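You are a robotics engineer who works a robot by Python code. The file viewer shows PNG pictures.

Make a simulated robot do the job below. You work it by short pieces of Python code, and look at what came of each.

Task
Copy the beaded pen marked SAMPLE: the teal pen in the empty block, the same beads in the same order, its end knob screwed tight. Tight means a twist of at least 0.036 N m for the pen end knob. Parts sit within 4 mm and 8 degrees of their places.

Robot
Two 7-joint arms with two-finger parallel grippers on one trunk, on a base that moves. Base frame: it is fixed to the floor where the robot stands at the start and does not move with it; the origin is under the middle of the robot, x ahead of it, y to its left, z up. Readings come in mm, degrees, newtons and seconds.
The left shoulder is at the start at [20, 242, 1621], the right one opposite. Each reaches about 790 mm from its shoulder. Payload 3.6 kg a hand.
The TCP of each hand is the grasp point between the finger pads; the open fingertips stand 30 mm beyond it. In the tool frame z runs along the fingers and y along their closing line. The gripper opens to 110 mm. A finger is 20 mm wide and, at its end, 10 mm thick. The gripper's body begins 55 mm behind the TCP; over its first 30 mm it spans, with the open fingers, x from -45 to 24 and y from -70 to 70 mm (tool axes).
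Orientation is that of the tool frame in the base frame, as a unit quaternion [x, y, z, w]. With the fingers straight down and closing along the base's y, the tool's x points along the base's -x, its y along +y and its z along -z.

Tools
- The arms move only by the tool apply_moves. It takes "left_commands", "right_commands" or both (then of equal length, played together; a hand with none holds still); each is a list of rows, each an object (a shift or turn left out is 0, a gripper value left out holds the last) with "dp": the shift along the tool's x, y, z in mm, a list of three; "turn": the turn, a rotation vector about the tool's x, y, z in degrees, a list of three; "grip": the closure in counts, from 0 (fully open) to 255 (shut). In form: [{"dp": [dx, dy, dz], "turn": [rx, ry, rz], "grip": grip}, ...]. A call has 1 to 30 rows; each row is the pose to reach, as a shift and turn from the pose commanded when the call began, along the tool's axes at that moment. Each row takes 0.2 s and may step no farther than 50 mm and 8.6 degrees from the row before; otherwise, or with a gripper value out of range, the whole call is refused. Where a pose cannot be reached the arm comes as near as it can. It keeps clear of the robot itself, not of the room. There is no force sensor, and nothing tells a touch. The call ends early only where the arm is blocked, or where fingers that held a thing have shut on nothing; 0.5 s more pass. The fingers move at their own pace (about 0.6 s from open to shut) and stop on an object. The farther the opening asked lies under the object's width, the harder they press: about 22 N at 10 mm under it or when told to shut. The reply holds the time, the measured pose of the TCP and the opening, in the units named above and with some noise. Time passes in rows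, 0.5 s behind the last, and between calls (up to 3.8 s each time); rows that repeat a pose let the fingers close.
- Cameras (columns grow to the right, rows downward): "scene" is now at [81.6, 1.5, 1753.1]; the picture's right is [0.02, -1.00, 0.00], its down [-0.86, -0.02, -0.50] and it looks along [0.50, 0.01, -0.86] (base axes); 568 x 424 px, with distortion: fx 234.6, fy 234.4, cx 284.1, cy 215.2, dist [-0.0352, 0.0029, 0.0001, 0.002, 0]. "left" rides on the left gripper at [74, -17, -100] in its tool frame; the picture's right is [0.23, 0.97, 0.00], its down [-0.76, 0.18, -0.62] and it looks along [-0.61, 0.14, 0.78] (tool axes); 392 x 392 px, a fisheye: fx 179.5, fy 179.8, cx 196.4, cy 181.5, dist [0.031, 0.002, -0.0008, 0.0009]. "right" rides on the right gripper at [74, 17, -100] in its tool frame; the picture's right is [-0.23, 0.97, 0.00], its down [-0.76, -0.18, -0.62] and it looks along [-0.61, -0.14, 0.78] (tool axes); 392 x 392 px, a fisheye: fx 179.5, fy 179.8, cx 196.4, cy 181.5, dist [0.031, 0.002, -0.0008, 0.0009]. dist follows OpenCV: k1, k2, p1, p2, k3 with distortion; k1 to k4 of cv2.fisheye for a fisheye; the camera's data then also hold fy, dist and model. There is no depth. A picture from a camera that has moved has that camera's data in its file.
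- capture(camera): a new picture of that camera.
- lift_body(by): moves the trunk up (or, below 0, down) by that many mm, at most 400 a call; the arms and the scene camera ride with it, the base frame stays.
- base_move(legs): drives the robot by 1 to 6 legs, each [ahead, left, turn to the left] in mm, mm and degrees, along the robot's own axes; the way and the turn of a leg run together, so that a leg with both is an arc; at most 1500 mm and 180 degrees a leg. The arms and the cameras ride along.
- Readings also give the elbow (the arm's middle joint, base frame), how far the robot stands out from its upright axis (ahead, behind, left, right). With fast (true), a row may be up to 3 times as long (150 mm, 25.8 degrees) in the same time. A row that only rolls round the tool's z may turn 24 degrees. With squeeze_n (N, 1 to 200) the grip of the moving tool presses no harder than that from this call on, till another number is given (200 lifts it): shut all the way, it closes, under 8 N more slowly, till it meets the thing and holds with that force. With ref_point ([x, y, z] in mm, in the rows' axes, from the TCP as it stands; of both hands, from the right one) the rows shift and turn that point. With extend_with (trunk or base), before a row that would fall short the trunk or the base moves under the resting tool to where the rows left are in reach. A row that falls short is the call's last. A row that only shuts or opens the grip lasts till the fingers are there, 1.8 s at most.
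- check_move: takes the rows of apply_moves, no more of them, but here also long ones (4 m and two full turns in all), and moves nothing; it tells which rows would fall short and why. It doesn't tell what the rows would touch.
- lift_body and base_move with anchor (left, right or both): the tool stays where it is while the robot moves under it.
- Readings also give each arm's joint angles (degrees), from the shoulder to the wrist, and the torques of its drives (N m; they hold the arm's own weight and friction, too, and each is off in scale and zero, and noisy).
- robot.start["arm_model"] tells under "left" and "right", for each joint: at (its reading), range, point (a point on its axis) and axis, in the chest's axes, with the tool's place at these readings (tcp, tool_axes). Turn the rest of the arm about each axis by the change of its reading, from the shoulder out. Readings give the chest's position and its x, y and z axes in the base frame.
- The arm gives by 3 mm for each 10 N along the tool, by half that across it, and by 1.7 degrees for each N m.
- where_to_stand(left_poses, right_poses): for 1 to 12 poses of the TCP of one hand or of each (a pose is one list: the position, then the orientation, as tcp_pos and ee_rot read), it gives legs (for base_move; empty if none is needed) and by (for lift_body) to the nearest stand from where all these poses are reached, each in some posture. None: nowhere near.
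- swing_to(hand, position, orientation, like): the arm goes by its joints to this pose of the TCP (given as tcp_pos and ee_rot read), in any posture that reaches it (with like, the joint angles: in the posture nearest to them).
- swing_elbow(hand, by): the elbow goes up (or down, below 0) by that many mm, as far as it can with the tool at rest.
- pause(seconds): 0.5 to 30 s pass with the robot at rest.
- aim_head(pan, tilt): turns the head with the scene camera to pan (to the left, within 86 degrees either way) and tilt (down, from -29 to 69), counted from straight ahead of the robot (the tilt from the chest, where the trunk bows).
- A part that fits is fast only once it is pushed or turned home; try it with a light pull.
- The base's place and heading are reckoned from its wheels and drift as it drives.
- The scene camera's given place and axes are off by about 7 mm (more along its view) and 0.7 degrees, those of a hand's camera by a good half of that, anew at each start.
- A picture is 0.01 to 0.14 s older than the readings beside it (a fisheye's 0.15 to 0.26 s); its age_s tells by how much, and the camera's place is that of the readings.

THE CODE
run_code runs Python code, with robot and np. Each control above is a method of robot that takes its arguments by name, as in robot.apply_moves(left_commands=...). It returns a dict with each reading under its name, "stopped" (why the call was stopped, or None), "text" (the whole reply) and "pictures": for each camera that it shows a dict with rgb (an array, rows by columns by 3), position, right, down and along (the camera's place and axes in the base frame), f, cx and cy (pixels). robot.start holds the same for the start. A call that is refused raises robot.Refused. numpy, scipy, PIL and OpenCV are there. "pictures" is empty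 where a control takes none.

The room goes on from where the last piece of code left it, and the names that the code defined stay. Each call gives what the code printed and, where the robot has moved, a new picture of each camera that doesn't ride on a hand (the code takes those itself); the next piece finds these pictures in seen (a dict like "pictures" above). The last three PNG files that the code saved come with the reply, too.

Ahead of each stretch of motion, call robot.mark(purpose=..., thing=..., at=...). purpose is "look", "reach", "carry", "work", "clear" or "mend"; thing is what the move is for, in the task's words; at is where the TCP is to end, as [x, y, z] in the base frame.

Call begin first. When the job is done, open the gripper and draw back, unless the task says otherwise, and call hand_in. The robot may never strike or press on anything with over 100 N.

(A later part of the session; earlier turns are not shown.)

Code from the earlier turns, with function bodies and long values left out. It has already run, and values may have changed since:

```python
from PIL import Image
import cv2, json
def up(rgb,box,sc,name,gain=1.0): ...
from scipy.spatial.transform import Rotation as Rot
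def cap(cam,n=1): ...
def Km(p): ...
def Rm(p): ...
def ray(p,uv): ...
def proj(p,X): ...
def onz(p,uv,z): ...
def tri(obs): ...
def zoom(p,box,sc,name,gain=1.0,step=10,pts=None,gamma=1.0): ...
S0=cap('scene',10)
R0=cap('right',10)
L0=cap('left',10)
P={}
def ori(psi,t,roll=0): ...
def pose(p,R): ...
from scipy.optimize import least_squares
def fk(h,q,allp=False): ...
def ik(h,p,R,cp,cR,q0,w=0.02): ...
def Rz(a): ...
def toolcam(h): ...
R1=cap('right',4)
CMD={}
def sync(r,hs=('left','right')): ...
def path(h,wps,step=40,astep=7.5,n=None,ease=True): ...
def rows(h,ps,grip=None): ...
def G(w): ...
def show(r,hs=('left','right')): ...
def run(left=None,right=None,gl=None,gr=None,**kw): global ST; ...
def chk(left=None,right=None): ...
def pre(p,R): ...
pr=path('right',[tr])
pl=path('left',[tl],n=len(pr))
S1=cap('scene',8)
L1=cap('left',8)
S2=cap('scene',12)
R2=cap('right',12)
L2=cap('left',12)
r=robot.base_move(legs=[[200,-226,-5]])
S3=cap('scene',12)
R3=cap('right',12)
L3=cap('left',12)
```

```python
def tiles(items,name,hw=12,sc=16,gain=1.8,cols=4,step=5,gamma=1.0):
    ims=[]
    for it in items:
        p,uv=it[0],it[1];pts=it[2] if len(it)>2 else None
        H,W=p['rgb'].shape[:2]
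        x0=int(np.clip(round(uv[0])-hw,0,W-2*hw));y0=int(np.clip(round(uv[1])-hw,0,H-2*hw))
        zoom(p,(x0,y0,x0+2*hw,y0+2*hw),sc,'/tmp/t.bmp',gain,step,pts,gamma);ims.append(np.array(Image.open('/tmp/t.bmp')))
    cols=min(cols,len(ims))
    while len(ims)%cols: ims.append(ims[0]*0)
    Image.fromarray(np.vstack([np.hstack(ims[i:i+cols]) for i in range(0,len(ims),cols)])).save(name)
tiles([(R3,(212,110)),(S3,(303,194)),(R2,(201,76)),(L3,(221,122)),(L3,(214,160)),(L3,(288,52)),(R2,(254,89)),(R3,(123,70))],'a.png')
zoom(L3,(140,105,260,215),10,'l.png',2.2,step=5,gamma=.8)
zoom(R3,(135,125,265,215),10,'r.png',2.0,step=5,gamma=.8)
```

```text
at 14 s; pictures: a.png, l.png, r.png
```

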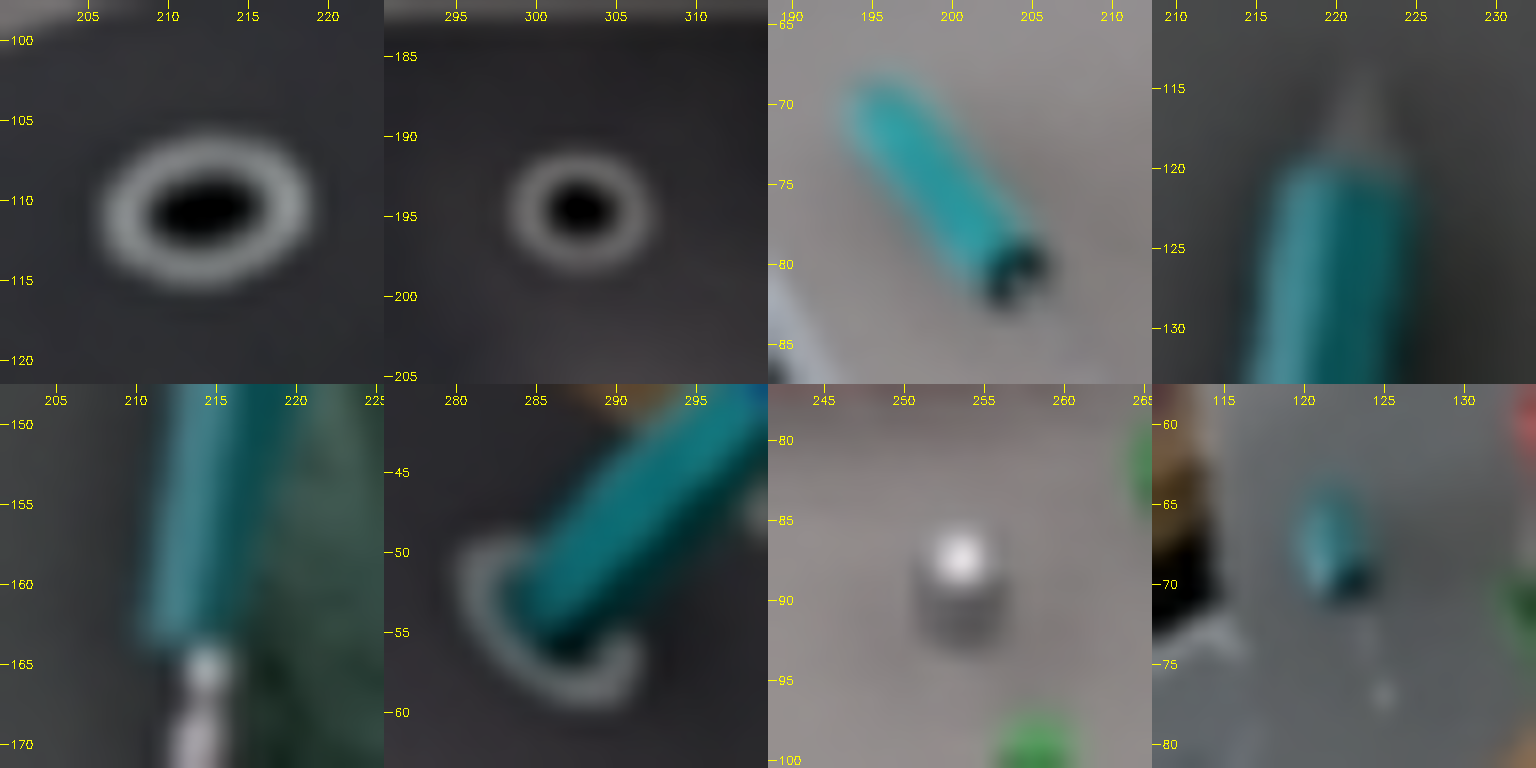

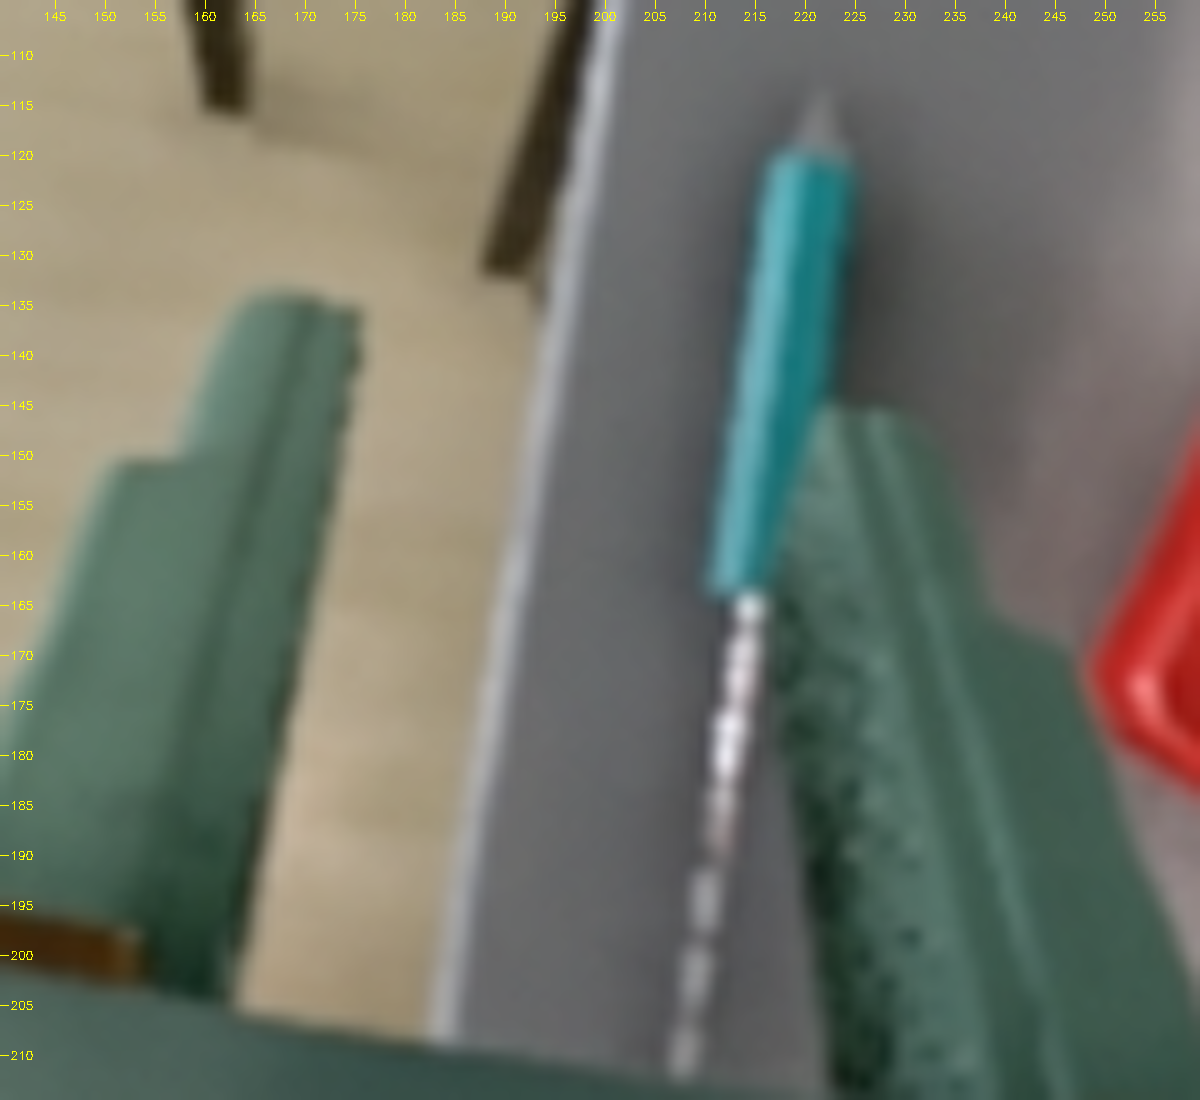

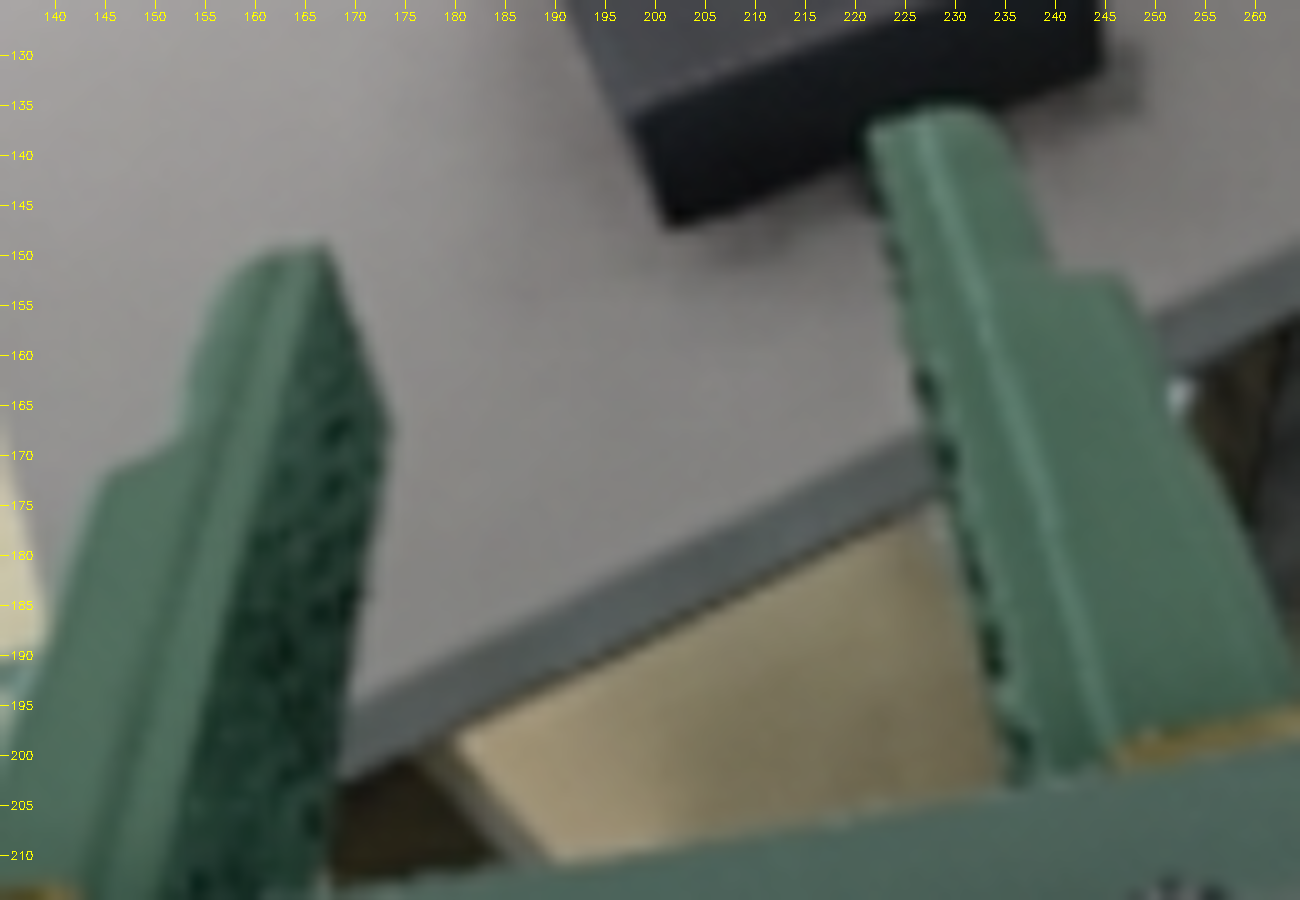

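```python
from scipy import ndimage as ndi
def blob(p,uv,rad,mode='chroma',thr=0.5):
    hw=int(rad*1.7+3);H,W=p['rgb'].shape[:2];x0=max(0,int(round(uv[0]))-hw);y0=max(0,int(round(uv[1]))-hw)
    im=p['rgb'][y0:y0+2*hw+1,x0:x0+2*hw+1].astype(np.float32);sc=8
    im=cv2.resize(im,None,fx=sc,fy=sc,interpolation=cv2.INTER_CUBIC)
    yy,xx=np.mgrid[:im.shape[0],:im.shape[1]];U=(xx+.5)/sc-.5+x0;V=(yy+.5)/sc-.5+y0;d=np.hypot(U-uv[0],V-uv[1])
    bg=np.median(im[(d>rad*1.3+1)&(d<hw)],0)
    if mode=='chroma':
        n=bg/np.linalg.norm(bg);c=im-(im@n)[...,None]*n;c=c/np.sqrt(im.max(2)[...,None]+3)
        fg=np.median(c[d<rad*.7],0);w=c@fg/(fg@fg)
    else:
        g=im.mean(2);fg=np.percentile(g[d<rad],85);w=(g-bg.mean())/(fg-bg.mean())
    m=ndi.binary_fill_holes((w>thr)&(d<rad*1.5+1.5));lab,nn=ndi.label(m)
    k=np.argmax(np.bincount(lab[(d<rad)&(lab>0)]));m=lab==k
    return np.array([U[m].mean(),V[m].mean()]),np.sqrt(m.sum()/np.pi)/sc
V={'S0':(S0,'scene',0),'S1':(S1,'scene',0),'S2':(S2,'scene',0),'S3':(S3,'scene',1),'R0':(R0,'right',0),'R1':(R1,'right',0),'R2':(R2,'right',0),'R3':(R3,'right',1),'L0':(L0,'left',0),'L1':(L1,'left',0),'L2':(L2,'left',0),'L3':(L3,'left',1)}
init={'S0':dict(blue=(330.5,228),red=(325.7,214.5),purple=(323.2,196.5),pink=(239.1,216.4),yellow=(237.8,203.3),green=(279,211)),
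'R0':dict(blue=(210.4,164.2),red=(219.5,181.5),pink=(333,156.8),yellow=(331.7,172.7),hole=(180,204.8)),
'L0':dict(blue=(20.3,145.8),red=(27.5,161.4),purple=(35.3,181),yellow=(116.8,191.2)),
'R1':dict(pink=(363.3,190),yellow=(358,206.5)),
'S2':dict(yellow=(215.3,148),pink=(216.2,165),green=(276.8,158),purple=(342.7,139.5),red=(347.6,162.8),blue=(356.3,181),hole=(394,146.3)),
'R2':dict(yellow=(245,47.3),green=(267.6,81.8),purple=(358.3,141.5),red=(321.7,158.7),blue=(292,181)),
'S3':dict(green=(168.6,217.6),purple=(249.5,186.5),red=(250.7,217.8),blue=(257.3,242),hole=(302.7,194.5)),
'R3':dict(green=(160.6,60.5),purple=(212,77.3),red=(173,93.3),blue=(147,109.4),hole=(212.3,110.6)),
'L3':dict(pink=(285.3,113),yellow=(316.5,120))}
OB=[];it=[]
for v,dd in init.items():
    p=V[v][0]
    for k,uv in dd.items():
        D=np.linalg.norm(P[k]-p['position']);rad=(11 if k=='hole' else 7.5)*p['f']/D
        c,rr=blob(p,uv,rad,'gray' if k=='hole' else 'chroma');print(v,k,c,(c-uv),round(2*rr*D/p['f'],1));OB.append((v,k,c,0.3));it.append((p,c,[c]))
tiles(it,'a.png',hw=8,sc=10,cols=9)
tiles([(L0,(127,138)),(L0,(260,163)),(R1,(264,141)),(R1,(136,166)),(L2,(172,140)),(L2,(219,154)),(R2,(168,158)),(R2,(225,142))],'l.png',hw=16,sc=12,gain=2.2,gamma=.8)
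tiles([(L0,(74.5,207)),(L0,(134,220.5)),(L0,(279,238.5)),(L0,(317,240)),(R0,(307,206.5)),(R0,(252.5,218)),(R0,(123.5,235)),(R0,(87,237))],'r.png',gain=2.5)
```

```text
S0 blue [330.42 228.16] [-0.08  0.16] 17.6
S0 red [325.69 214.65] [-0.01  0.15] 17.2
S0 purple [323.44 196.48] [ 0.24 -0.02] 17.8
S0 pink [239.28 216.26] [ 0.18 -0.14] 20.6
S0 yellow [237.92 203.29] [ 0.12 -0.01] 21.1
S0 green [279.   211.01] [0.   0.01] 17.8
R0 blue [210.43 164.31] [0.03 0.11] 15.9
R0 red [219.73 181.89] [0.23 0.39] 14.8
R0 pink [332.76 156.9 ] [-0.24  0.1 ] 18.6
R0 yellow [331.77 172.92] [0.07 0.22] 19.4
R0 hole [179.97 204.9 ] [-0.03  0.1 ] 21.3
L0 blue [ 20.02 145.82] [-0.28  0.02] 18.3
L0 red [ 27.4  161.54] [-0.1   0.14] 18.4
L0 purple [ 35.05 181.28] [-0.25  0.28] 18.4
L0 yellow [117.18 191.21] [0.38 0.01] 19.2
R1 pink [363.08 190.02] [-0.22  0.02] 18.5
R1 yellow [358.05 206.37] [ 0.05 -0.13] 18.7
S2 yellow [215.4  148.08] [0.1  0.08] 19.6
S2 pink [216.11 164.92] [-0.09 -0.08] 19.1
S2 green [276.65 158.07] [-0.15  0.07] 15.9
S2 purple [342.69 139.38] [-0.01 -0.12] 17.6
S2 red [347.79 162.7 ] [ 0.19 -0.1 ] 16.6
S2 blue [356.4  181.17] [0.1  0.17] 17.3
S2 hole [394.   146.55] [0.   0.25] 23.4
R2 yellow [244.82  47.46] [-0.18  0.16] 17.2
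R2 green [267.59  81.71] [-0.01 -0.09] 15.4
R2 purple [358.37 141.34] [ 0.07 -0.16] 17.9
R2 red [321.65 158.6 ] [-0.05 -0.1 ] 16.5
R2 blue [292.01 181.18] [0.01 0.18] 16.5
S3 green [168.59 217.78] [-0.01  0.18] 17.3
S3 purple [249.31 186.55] [-0.19  0.05] 17.1
S3 red [250.68 217.73] [-0.02 -0.07] 16.2
S3 blue [257.11 242.18] [-0.19  0.18] 16.5
S3 hole [302.79 194.75] [0.09 0.25] 22.2
R3 green [160.49  60.38] [-0.11 -0.12] 15.2
R3 purple [211.96  77.31] [-0.04  0.01] 16.9
R3 red [173.16  93.09] [ 0.16 -0.21] 14.7
R3 blue [146.84 109.32] [-0.16 -0.08] 14.9
R3 hole [212.4  110.64] [0.1  0.04] 19.6
L3 pink [285.   113.41] [-0.3   0.41] 17.6
L3 yellow [316.53 120.2 ] [0.03 0.2 ] 18.1
at 14 s; pictures: a.png, l.png, r.png
```

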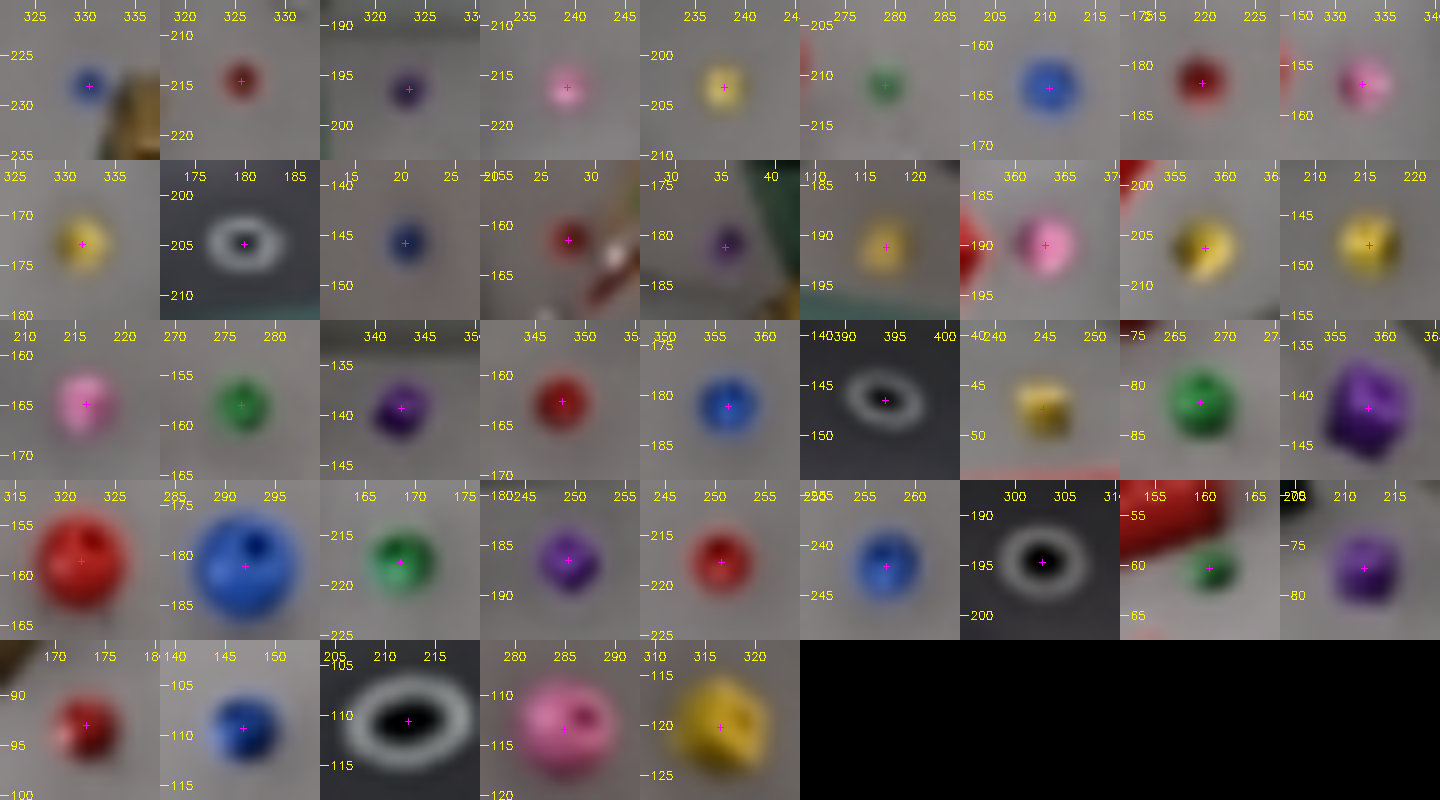

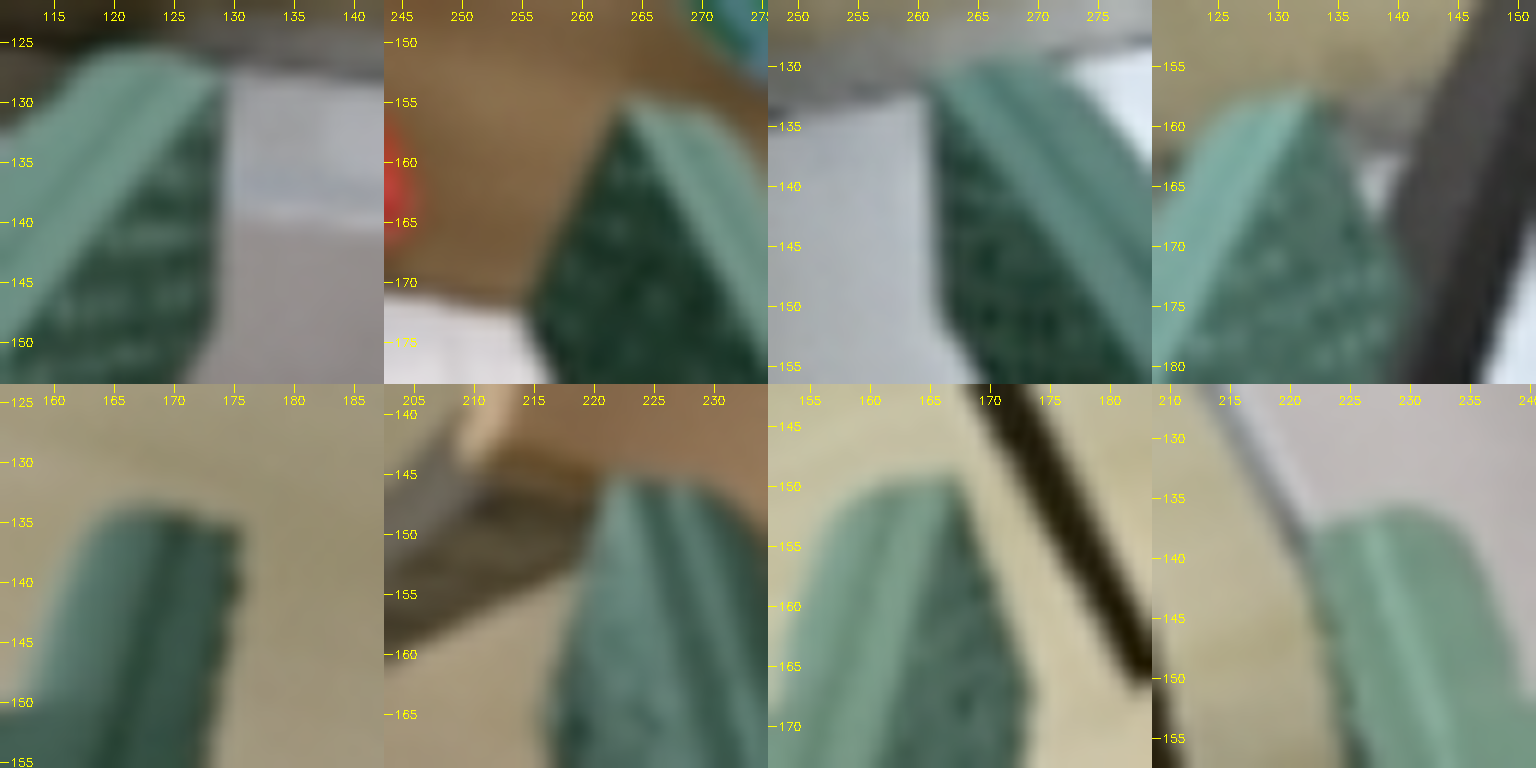

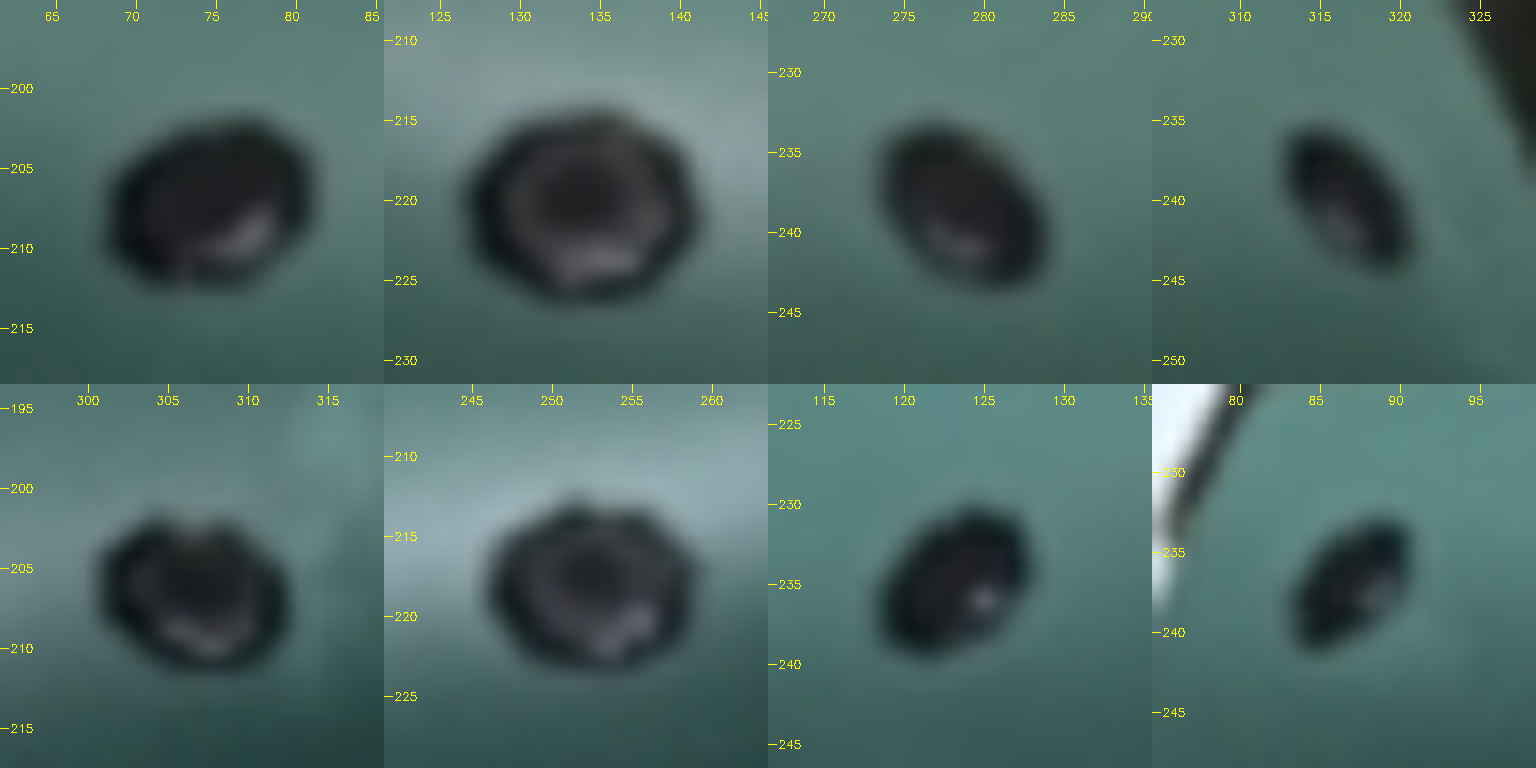

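```python
def nomR(s):
    a=np.array([-0.6064,-0.1416*s,0.7824]);a/=np.linalg.norm(a);r=np.array([-0.2274*s,0.9738,0]);r-=a*(r@a);r/=np.linalg.norm(r);return np.c_[r,np.cross(a,r),a]
NOM={'left':(np.array([74,-17,-100.]),nomR(-1)),'right':(np.array([74,17,-100.]),nomR(1))}
INTR={'left':L0,'right':R0,'scene':S0}
def rv(v): return cv2.Rodrigues(np.radians(np.array(v,float)))[0]
def mk(p,pos,R):
    q=dict(p);q['position']=pos;q['right'],q['down'],q['along']=R.T;return q
def toolpose(p,h):
    R=Rot.from_matrix(Rm(p)).as_matrix()@NOM[h][1].T;return p['position']-R@NOM[h][0],R
TOB=[('left',1,-55.1,(129.3,127.6)),('left',-1,-55.1,(128.6,148.8)),('left',1,55.1,(263.4,154.3)),('left',-1,55.1,(255.2,172.5)),('left',1,-17.75,(175.8,135.2)),('left',1,17.75,(221.6,145)),('left',-1,17.75,(215.7,164.5)),
('right',1,55.05,(261,131)),('right',-1,55.05,(261.8,151.3)),('right',1,-55.05,(132.7,156.9)),('right',-1,-55.05,(141.2,174.5)),('right',1,-22,(167.2,149)),('right',-1,-22,(173.7,167.5)),('right',1,22,(221.3,137.4))]
SOB=[('left',1,-1,(74.7,207.4)),('left',0,-1,(133.9,220.5)),('left',0,1,(278.7,238.5)),('left',1,1,(316.7,239.8)),('right',1,1,(306.6,206.7)),('right',0,1,(252.5,218.2)),('right',0,-1,(123.2,234.9)),('right',1,-1,(87,237.1))]
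OB+=[(v,k,np.array(uv),s) for v,k,uv,s in [('S2','white',(354.8,150.9),.6),('R2','white',(349.6,163.4),.5),('S3','white',(260.4,202),.5),('R3','white',(195.5,90.5),.5),
('S2','knob',(281.2,168.9),.5),('R2','knob',(253.5,89.3),.5),('S3','knob',(171.2,232),.5),('L0','knob',(63.3,162.6),.6),
('L3','pen0',(220.5,120.2),.5),('L3','pen1',(214.4,164),.5),('S2','pen0',(226.3,193),.5),('S2','pen1',(250,192.4),.5),('R2','pen1',(204,80.5),.5),('R0','pen0',(326.7,130.2),.5),('R0','pen1',(308.7,133.4),.5),('S3','pen1',(128.5,268.7),.7),
('S2','deskpen',(342.9,99.7),.6),('S3','deskpen',(223.7,153.5),.6),('R3','deskpen',(180,14.7),.6),('S0','deskpen',(321,179.7),.6),('L0','deskpen',(16.3,204.6),.6),
('S2','shole',(179,163.2),.6),('L3','shole',(286,54.2),.5),('L0','shole',(137.7,180.3),.5),('R0','shole',(360,152.5),.6),
('S2','pinw',(321.2,160.8),.4),('R2','pinw',(279.1,104.3),.4),('R0','pinw',(251.2,175.6),.4),('S0','pinw',(307.1,216.7),.4),('R3','pinw',(143.7,68.7),.5),
('S2','rod',(275.3,191.7),.7),('R2','rod',(215.3,96.2),.5),('S3','rod',(159.5,265),.7),('R3','rod',(125,77),.5),('R0','rod',(287.2,138),.6)]]
CAL={};VC={};CONS=[]
def BA(verbose=True,vs=(0.5,0.12)):
    names=sorted({o[1] for o in OB});vn=sorted({o[0] for o in OB})
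    for k in names:
        if k not in P: P[k]=tri([(V[o[0]][0],o[2]) for o in OB if o[1]==k])[0]
    cams=['scene','left','right']
    x0=np.r_[np.zeros(18),np.zeros(3),[10,30,24,-62,31,56],np.zeros(6*len(vn)),np.concatenate([P[k] for k in names])]
    if 'x' in CAL: x0[:27]=CAL['x']
    byv={v:[o for o in OB if o[0]==v] for v in vn}
    def un(x):
        C={c:(x[6*i:6*i+3],rv(x[6*i+3:6*i+6])) for i,c in enumerate(cams)}
        views={}
        for i,v in enumerate(vn):
            p,c,ep=V[v];d=x[27+6*i:33+6*i];R=Rm(p);pos=p['position']+R@C[c][0]+d[:3];R=rv(d[3:])@R@C[c][1]
            if ep==0: Z=rv([0,0,x[20]]);pos=Z@pos+[x[18],x[19],0];R=Z@R
            views[v]=mk(p,pos,R)
        o=27+6*len(vn)
        TC={h:mk(INTR[h],NOM[h][0]+NOM[h][1]@C[h][0],NOM[h][1]@C[h][1]) for h in cams[1:]}
        return C,views,{k:x[o+3*i:o+3*i+3] for i,k in enumerate(names)},TC
    def f(x,rep=False):
        C,views,pt,TC=un(x);res=[];g=x[21:27]
        for v in vn:
            e=proj(views[v],[pt[o[1]] for o in byv[v]]).reshape(-1,2)-np.array([o[2] for o in byv[v]]);res.append((e/np.array([o[3] for o in byv[v]])[:,None]).ravel())
            if rep: print(v,x[27+6*vn.index(v):33+6*vn.index(v)],{o[1]:ee.round(1).tolist() for o,ee in zip(byv[v],e) if np.abs(ee).max()>1.5*o[3]})
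        for h,sx,y,uv in TOB:
            e=proj(TC[h],[sx*g[0],y,g[1]])-uv;res.append(e/.4)
            if rep and np.abs(e).max()>.5: print(h,sx,y,e)
        for h,i,s,uv in SOB:
            e=proj(TC[h],[g[2],s*g[4+i],g[3]])-uv;res.append(e/.3)
            if rep and np.abs(e).max()>.4: print('screw',h,i,s,e)
        res+=[x[0:3]/5,x[3:6]/.5,x[6:9]/3,x[9:12]/.4,x[12:15]/3,x[15:18]/.4,x[18:20]/8,x[20:21]/1,(g[:2]-[10,30])/.5,(x[27:27+6*len(vn)].reshape(-1,6)/([vs[0]]*3+[vs[1]]*3)).ravel()]
        res+=[np.atleast_1d(c(pt)) for c in CONS]
        return np.concatenate(res)
    r=least_squares(f,x0,loss='soft_l1',f_scale=2,x_scale='jac',max_nfev=25)
    C,views,pt,TC=un(r.x);CAL.update(C=C,TC=TC,x=r.x[:27]);VC.update(views);P.update(pt)
    if verbose: f(r.x,True)
    sd=np.sqrt(np.diag(np.linalg.inv(r.jac.T@r.jac)))
    print('cost',r.cost,'\n',r.x[:18].reshape(3,6),'\n sd',sd[6:18],r.x[18:27])
    o=27+6*len(vn)
    for i,k in enumerate(names): print(k,pt[k],sd[o+3*i:o+3*i+3])
def fix(p,c):
    R=Rm(p);return mk(p,p['position']+R@CAL['C'][c][0],R@CAL['C'][c][1])
BA()
```

```text
L0 [-0.21 -0.05 -0.06 -0.05  0.13 -0.08] {}
L3 [-0.04  0.1   0.18  0.06 -0.02  0.02] {}
R0 [ 0.12  0.23 -0.01  0.05 -0.05  0.02] {}
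R1 [ 0.11 -0.04  0.1   0.03 -0.07 -0.06] {}
R2 [ 0.05 -0.22 -0.07 -0.02  0.02 -0.05] {}
R3 [-0.11 -0.05 -0.07 -0.05  0.02  0.08] {}
S0 [-0.01 -0.01 -0.04 -0.02  0.03  0.02] {}
S2 [-0.06  0.09  0.01  0.03  0.02  0.04] {}
S3 [ 0.14 -0.06 -0.04 -0.03 -0.06 -0.07] {}
left 1 55.1 [0.34 0.57]
left 1 -17.75 [0.93 0.29]
left -1 17.75 [-0.63  0.13]
right 1 -22 [ 0.74 -0.39]
right -1 -22 [ 0.9  -0.28]
cost 34.56602326282666 
 [[-4.74 -3.25 21.44  0.21  0.21  0.03]
 [ 0.08  3.08  8.02  0.01 -0.35  0.34]
 [-0.2   2.17  0.63 -0.07  0.15 -0.1 ]] 
 sd [0.27 0.46 0.5  0.13 0.11 0.07 0.26 0.45 0.51 0.1  0.1  0.08] [  0.8    0.67  -0.24   9.54  29.65  22.7  -62.93  24.61  44.86]
blue [ 578.56 -196.79  806.3 ] [0.89 1.03 1.1 ]
deskpen [ 722.57 -141.05  965.03] [1.32 1.37 1.23]
green [664.26  34.63 806.83] [1.12 1.27 1.25]
hole [ 691.48 -320.33  834.64] [0.94 1.02 1.11]
knob [620.78  20.39 806.67] [1.36 1.45 1.62]
pen0 [529.92 169.95 807.76] [1.24 1.61 2.98]
pen1 [533.69 106.64 805.83] [0.92 1.07 1.65]
pink [633.16 215.86 807.7 ] [1.54 1.55 1.89]
pinw [607.33 -90.4  856.  ] [1.1  1.23 1.17]
purple [ 750.24 -177.52  807.1 ] [1.16 1.08 1.14]
red [ 648.73 -180.87  806.57] [0.97 1.03 1.1 ]
rod [537.29  34.75 805.51] [1.18 1.69 1.74]
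shole [612.97 313.26 836.57] [1.45 1.67 1.65]
white [ 695.57 -208.04  808.04] [1.32 1.22 1.48]
yellow [704.18 230.   807.72] [1.32 1.26 1.2 ]
at 14 s; pictures: none, as the robot has not moved
```

```python
def onaxis(p,uv,xy):
    d=ray(p,uv);o=p['position'];s=((np.array(xy)-o[:2])@d[:2])/(d[:2]@d[:2]);return o+s*d
for n,uv in dict(blue=(302.3,37),white=(307.5,31.7),pink=(313,26.3),yel=(318.5,21),green=(323.5,16.3)).items(): print(n,onaxis(VC['L3'],uv,P['shole'][:2]))
for n,uv in dict(blue=(172,151.3),green=(163.8,135.5),top=(160,127.7)).items(): print(n,onaxis(VC['S2'],uv,P['shole'][:2]))
RPEN=ori(-86.9,-38);RR=ori(-105,-65)
pl=path('left',[([533.6,106,856],RPEN)],step=25);pr=path('right',[([671,-400,874],RR)],n=len(pl))
chk(pl,pr)
robot.mark(purpose='reach',thing='teal pen',at=[533.6,106,831])
r=run(pl,pr,G(30))
def snap(name,h,n=12):
    p=cap(h,n);V[name]=(p,h,1);VC[name]=fix(p,h)
    if h!='scene':
        t,R=toolpose(p,h);print(name,'tool',t,'vs cmd',t-CMD[h][0],Rot.from_matrix(R@CMD[h][1].T).as_rotvec(degrees=True))
    return VC[name]
L4=snap('L4','left');R4=snap('R4','right')
zoom(L4,(150,70,350,220),6,'l.png',2,pts=proj(L4,[P[k] for k in('pen0','pen1','pink','yellow')]))
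zoom(R4,(110,40,270,180),8,'r.png',1.8,pts=proj(R4,[P[k] for k in('hole','blue','red','white','purple')]))
```

```text
blue [612.52 313.5  884.28]
white [612.49 313.52 897.69]
pink [612.59 313.46 910.92]
yel [612.74 313.38 923.42]
green [612.93 313.28 934.18]
blue [612.27 314.32 883.36]
green [612.68 313.69 936.82]
top [613.14 313.01 960.34]
every row is in reach
t 16.5 stopped None ["left joints allow a turn about the tool's z of: [210.0, -130.0]", "right joints allow a turn about the tool's z of: [80.0, -310.0]"] chest [230.9, -238.6, 1220.2]
  left [534.5, 107.0, 856.8] err [0.9 1.  0.8] [ 0.2  0.1 -0.2] w 30.4 q [87.9, 54.5, -126.0, 122.2, 96.7, -118.6, 37.2] tq [11.38, 0.96, 3.4, 2.79, 0.01, -0.47, 0.06] el [490.4, 223.1, 1172.0]
  right [669.9, -400.0, 873.7] err [-1.1  0.  -0.3] [-0.1  0.  -0.1] w 44.0 q [34.9, 36.8, -43.0, 84.9, 123.5, -61.4, 120.9] tq [10.45, 4.67, 5.44, 5.41, 0.49, 0.48, 0.16] el [353.7, -665.0, 1000.4]
L4 tool [533.73 105.97 855.97] vs cmd [ 0.13 -0.03 -0.03] [ 0.16 -0.06 -0.16]
R4 tool [ 668.67 -401.99  875.9 ] vs cmd [-2.33 -1.99  1.9 ] [-0.07  0.02 -0.24]
at 17 s; pictures: scene, l.png, r.png
```

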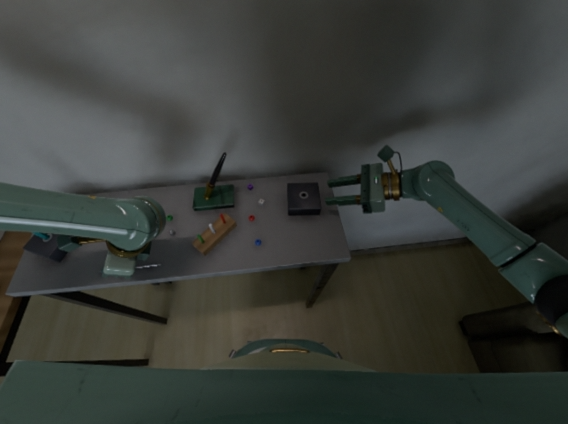

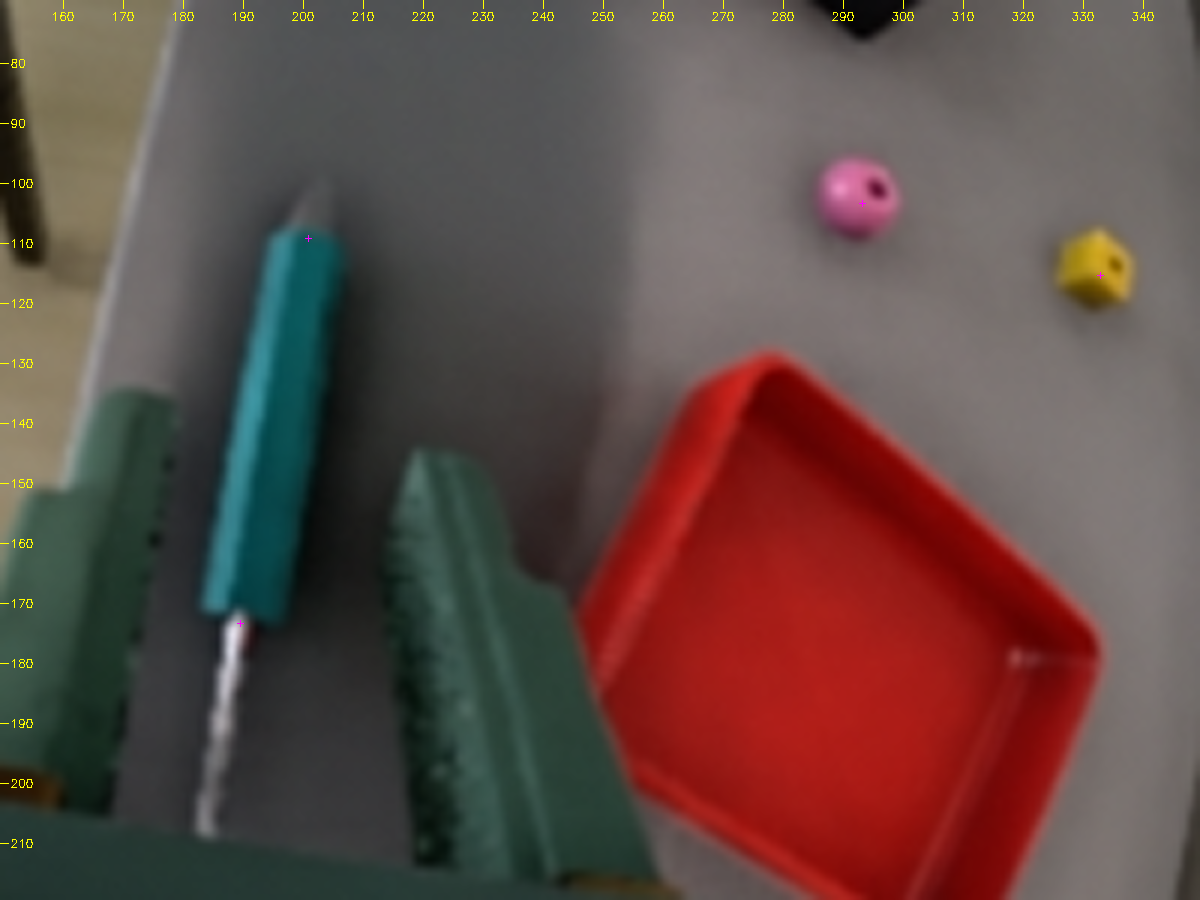

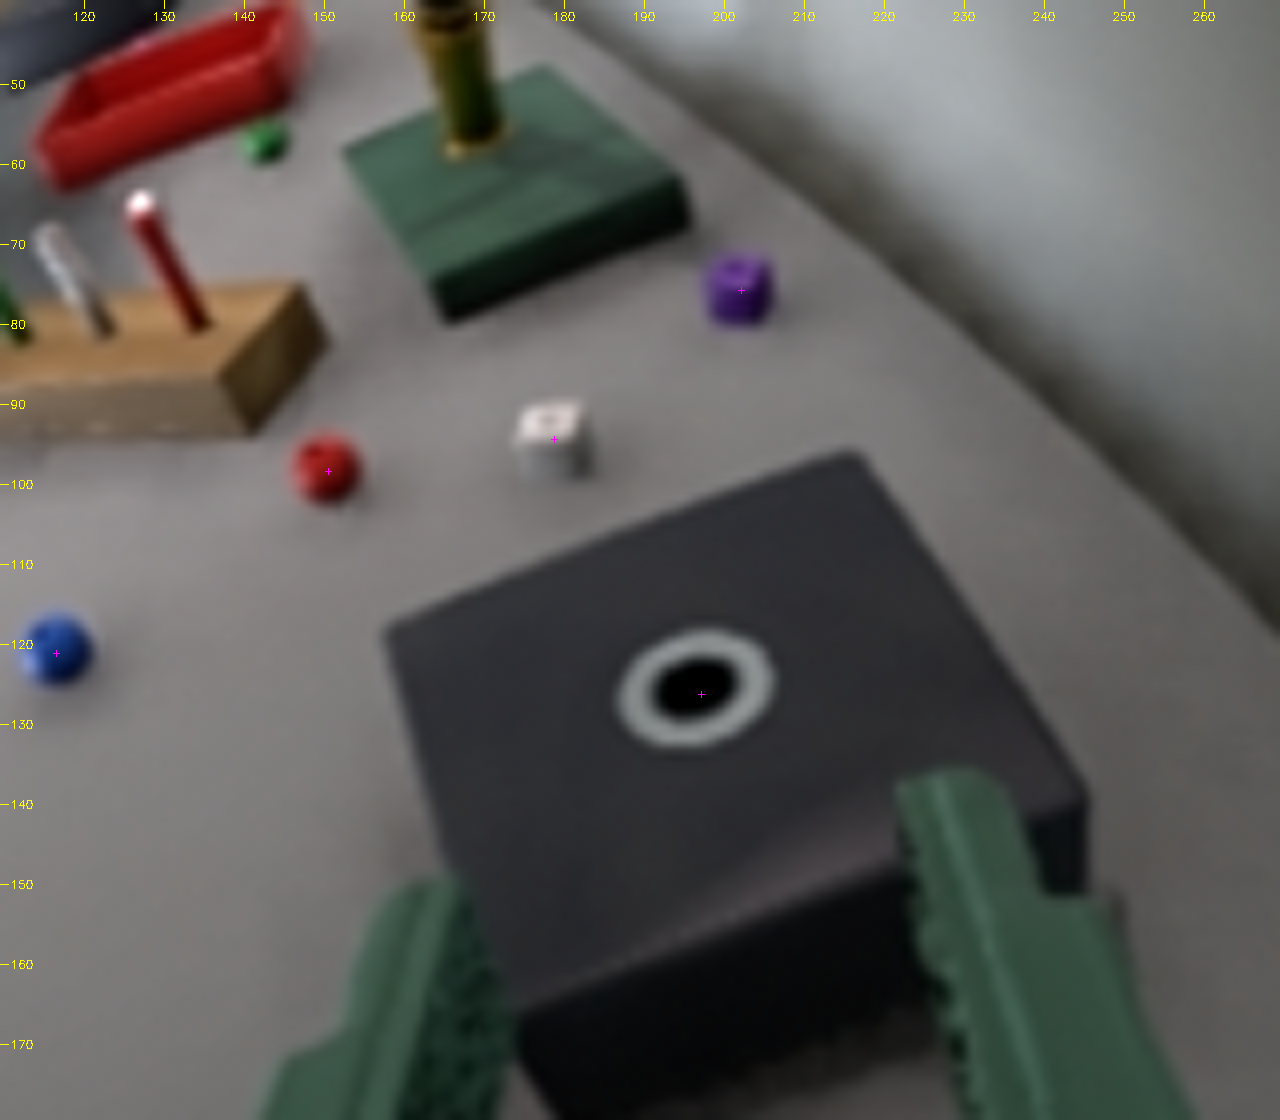

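```python
def rect(p,c,ax=(0,-1,0),ay=(-1,0,0),half=16,sc=16,gain=1.8,gamma=1.0,grid=5):
    n=int(2*half*sc);g=(np.arange(n)+.5)/sc-half;A,Bq=np.meshgrid(g,g)
    X=np.array(c,float)+A[...,None]*np.array(ax,float)+Bq[...,None]*np.array(ay,float)
    uv=proj(p,X.reshape(-1,3)).reshape(n,n,2).astype(np.float32)
    im=cv2.remap(p['rgb'].astype(np.float32),uv[...,0],uv[...,1],cv2.INTER_CUBIC)
    if gain is None: return im
    im=(255*np.clip(im*gain/255,0,1)**gamma).astype(np.uint8)
    for v in range(-int(half//grid)*grid,int(half)+1,grid):
        k=int((v+half)*sc)
        cv2.line(im,(k,0),(k,8),(255,255,0),1);cv2.line(im,(0,k),(8,k),(255,255,0),1);cv2.putText(im,str(v),(k-8,20),0,.38,(255,255,0),1);cv2.putText(im,str(v),(10,k+4),0,.38,(255,255,0),1)
        for w in range(-int(half//grid)*grid,int(half)+1,grid): cv2.circle(im,(k,int((w+half)*sc)),1,(255,0,255) if v==0 or w==0 else (255,255,0),-1)
    return im
R4=snap('R4','right',40);S4=snap('S4','scene',30)
print(seen['scene']['position'],V['S4'][0]['position'])
ims=[]
for p in (R4,VC['R3'],S4):
    c,_=blob(p,proj(p,P['hole']),11*p['f']/np.linalg.norm(P['hole']-p['position']),'gray');print(c)
    ims.append(rect(p,onz(p,c,835),gamma=.7))
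Image.fromarray(np.hstack(ims)).save('a.png')
Image.fromarray(np.hstack([rect(L4,P['pen0'],gain=2.2),rect(L4,P['pen1'],gain=2.2),rect(L4,P['pen1']+[2,-30,0],gain=2.2)])).save('l.png')
zoom(L4,(250,0,350,80),10,'b.png',2)
```

```text
R4 tool [ 668.67 -401.99  875.9 ] vs cmd [-2.33 -1.99  1.9 ] [-0.07  0.02 -0.24]
[ 325.1 -246.2 1352.1] [ 325.1 -246.2 1352.1]
[196.52 125.62]
[212.4  110.64]
[303.25 194.65]
at 17 s; pictures: a.png, l.png, b.png
```

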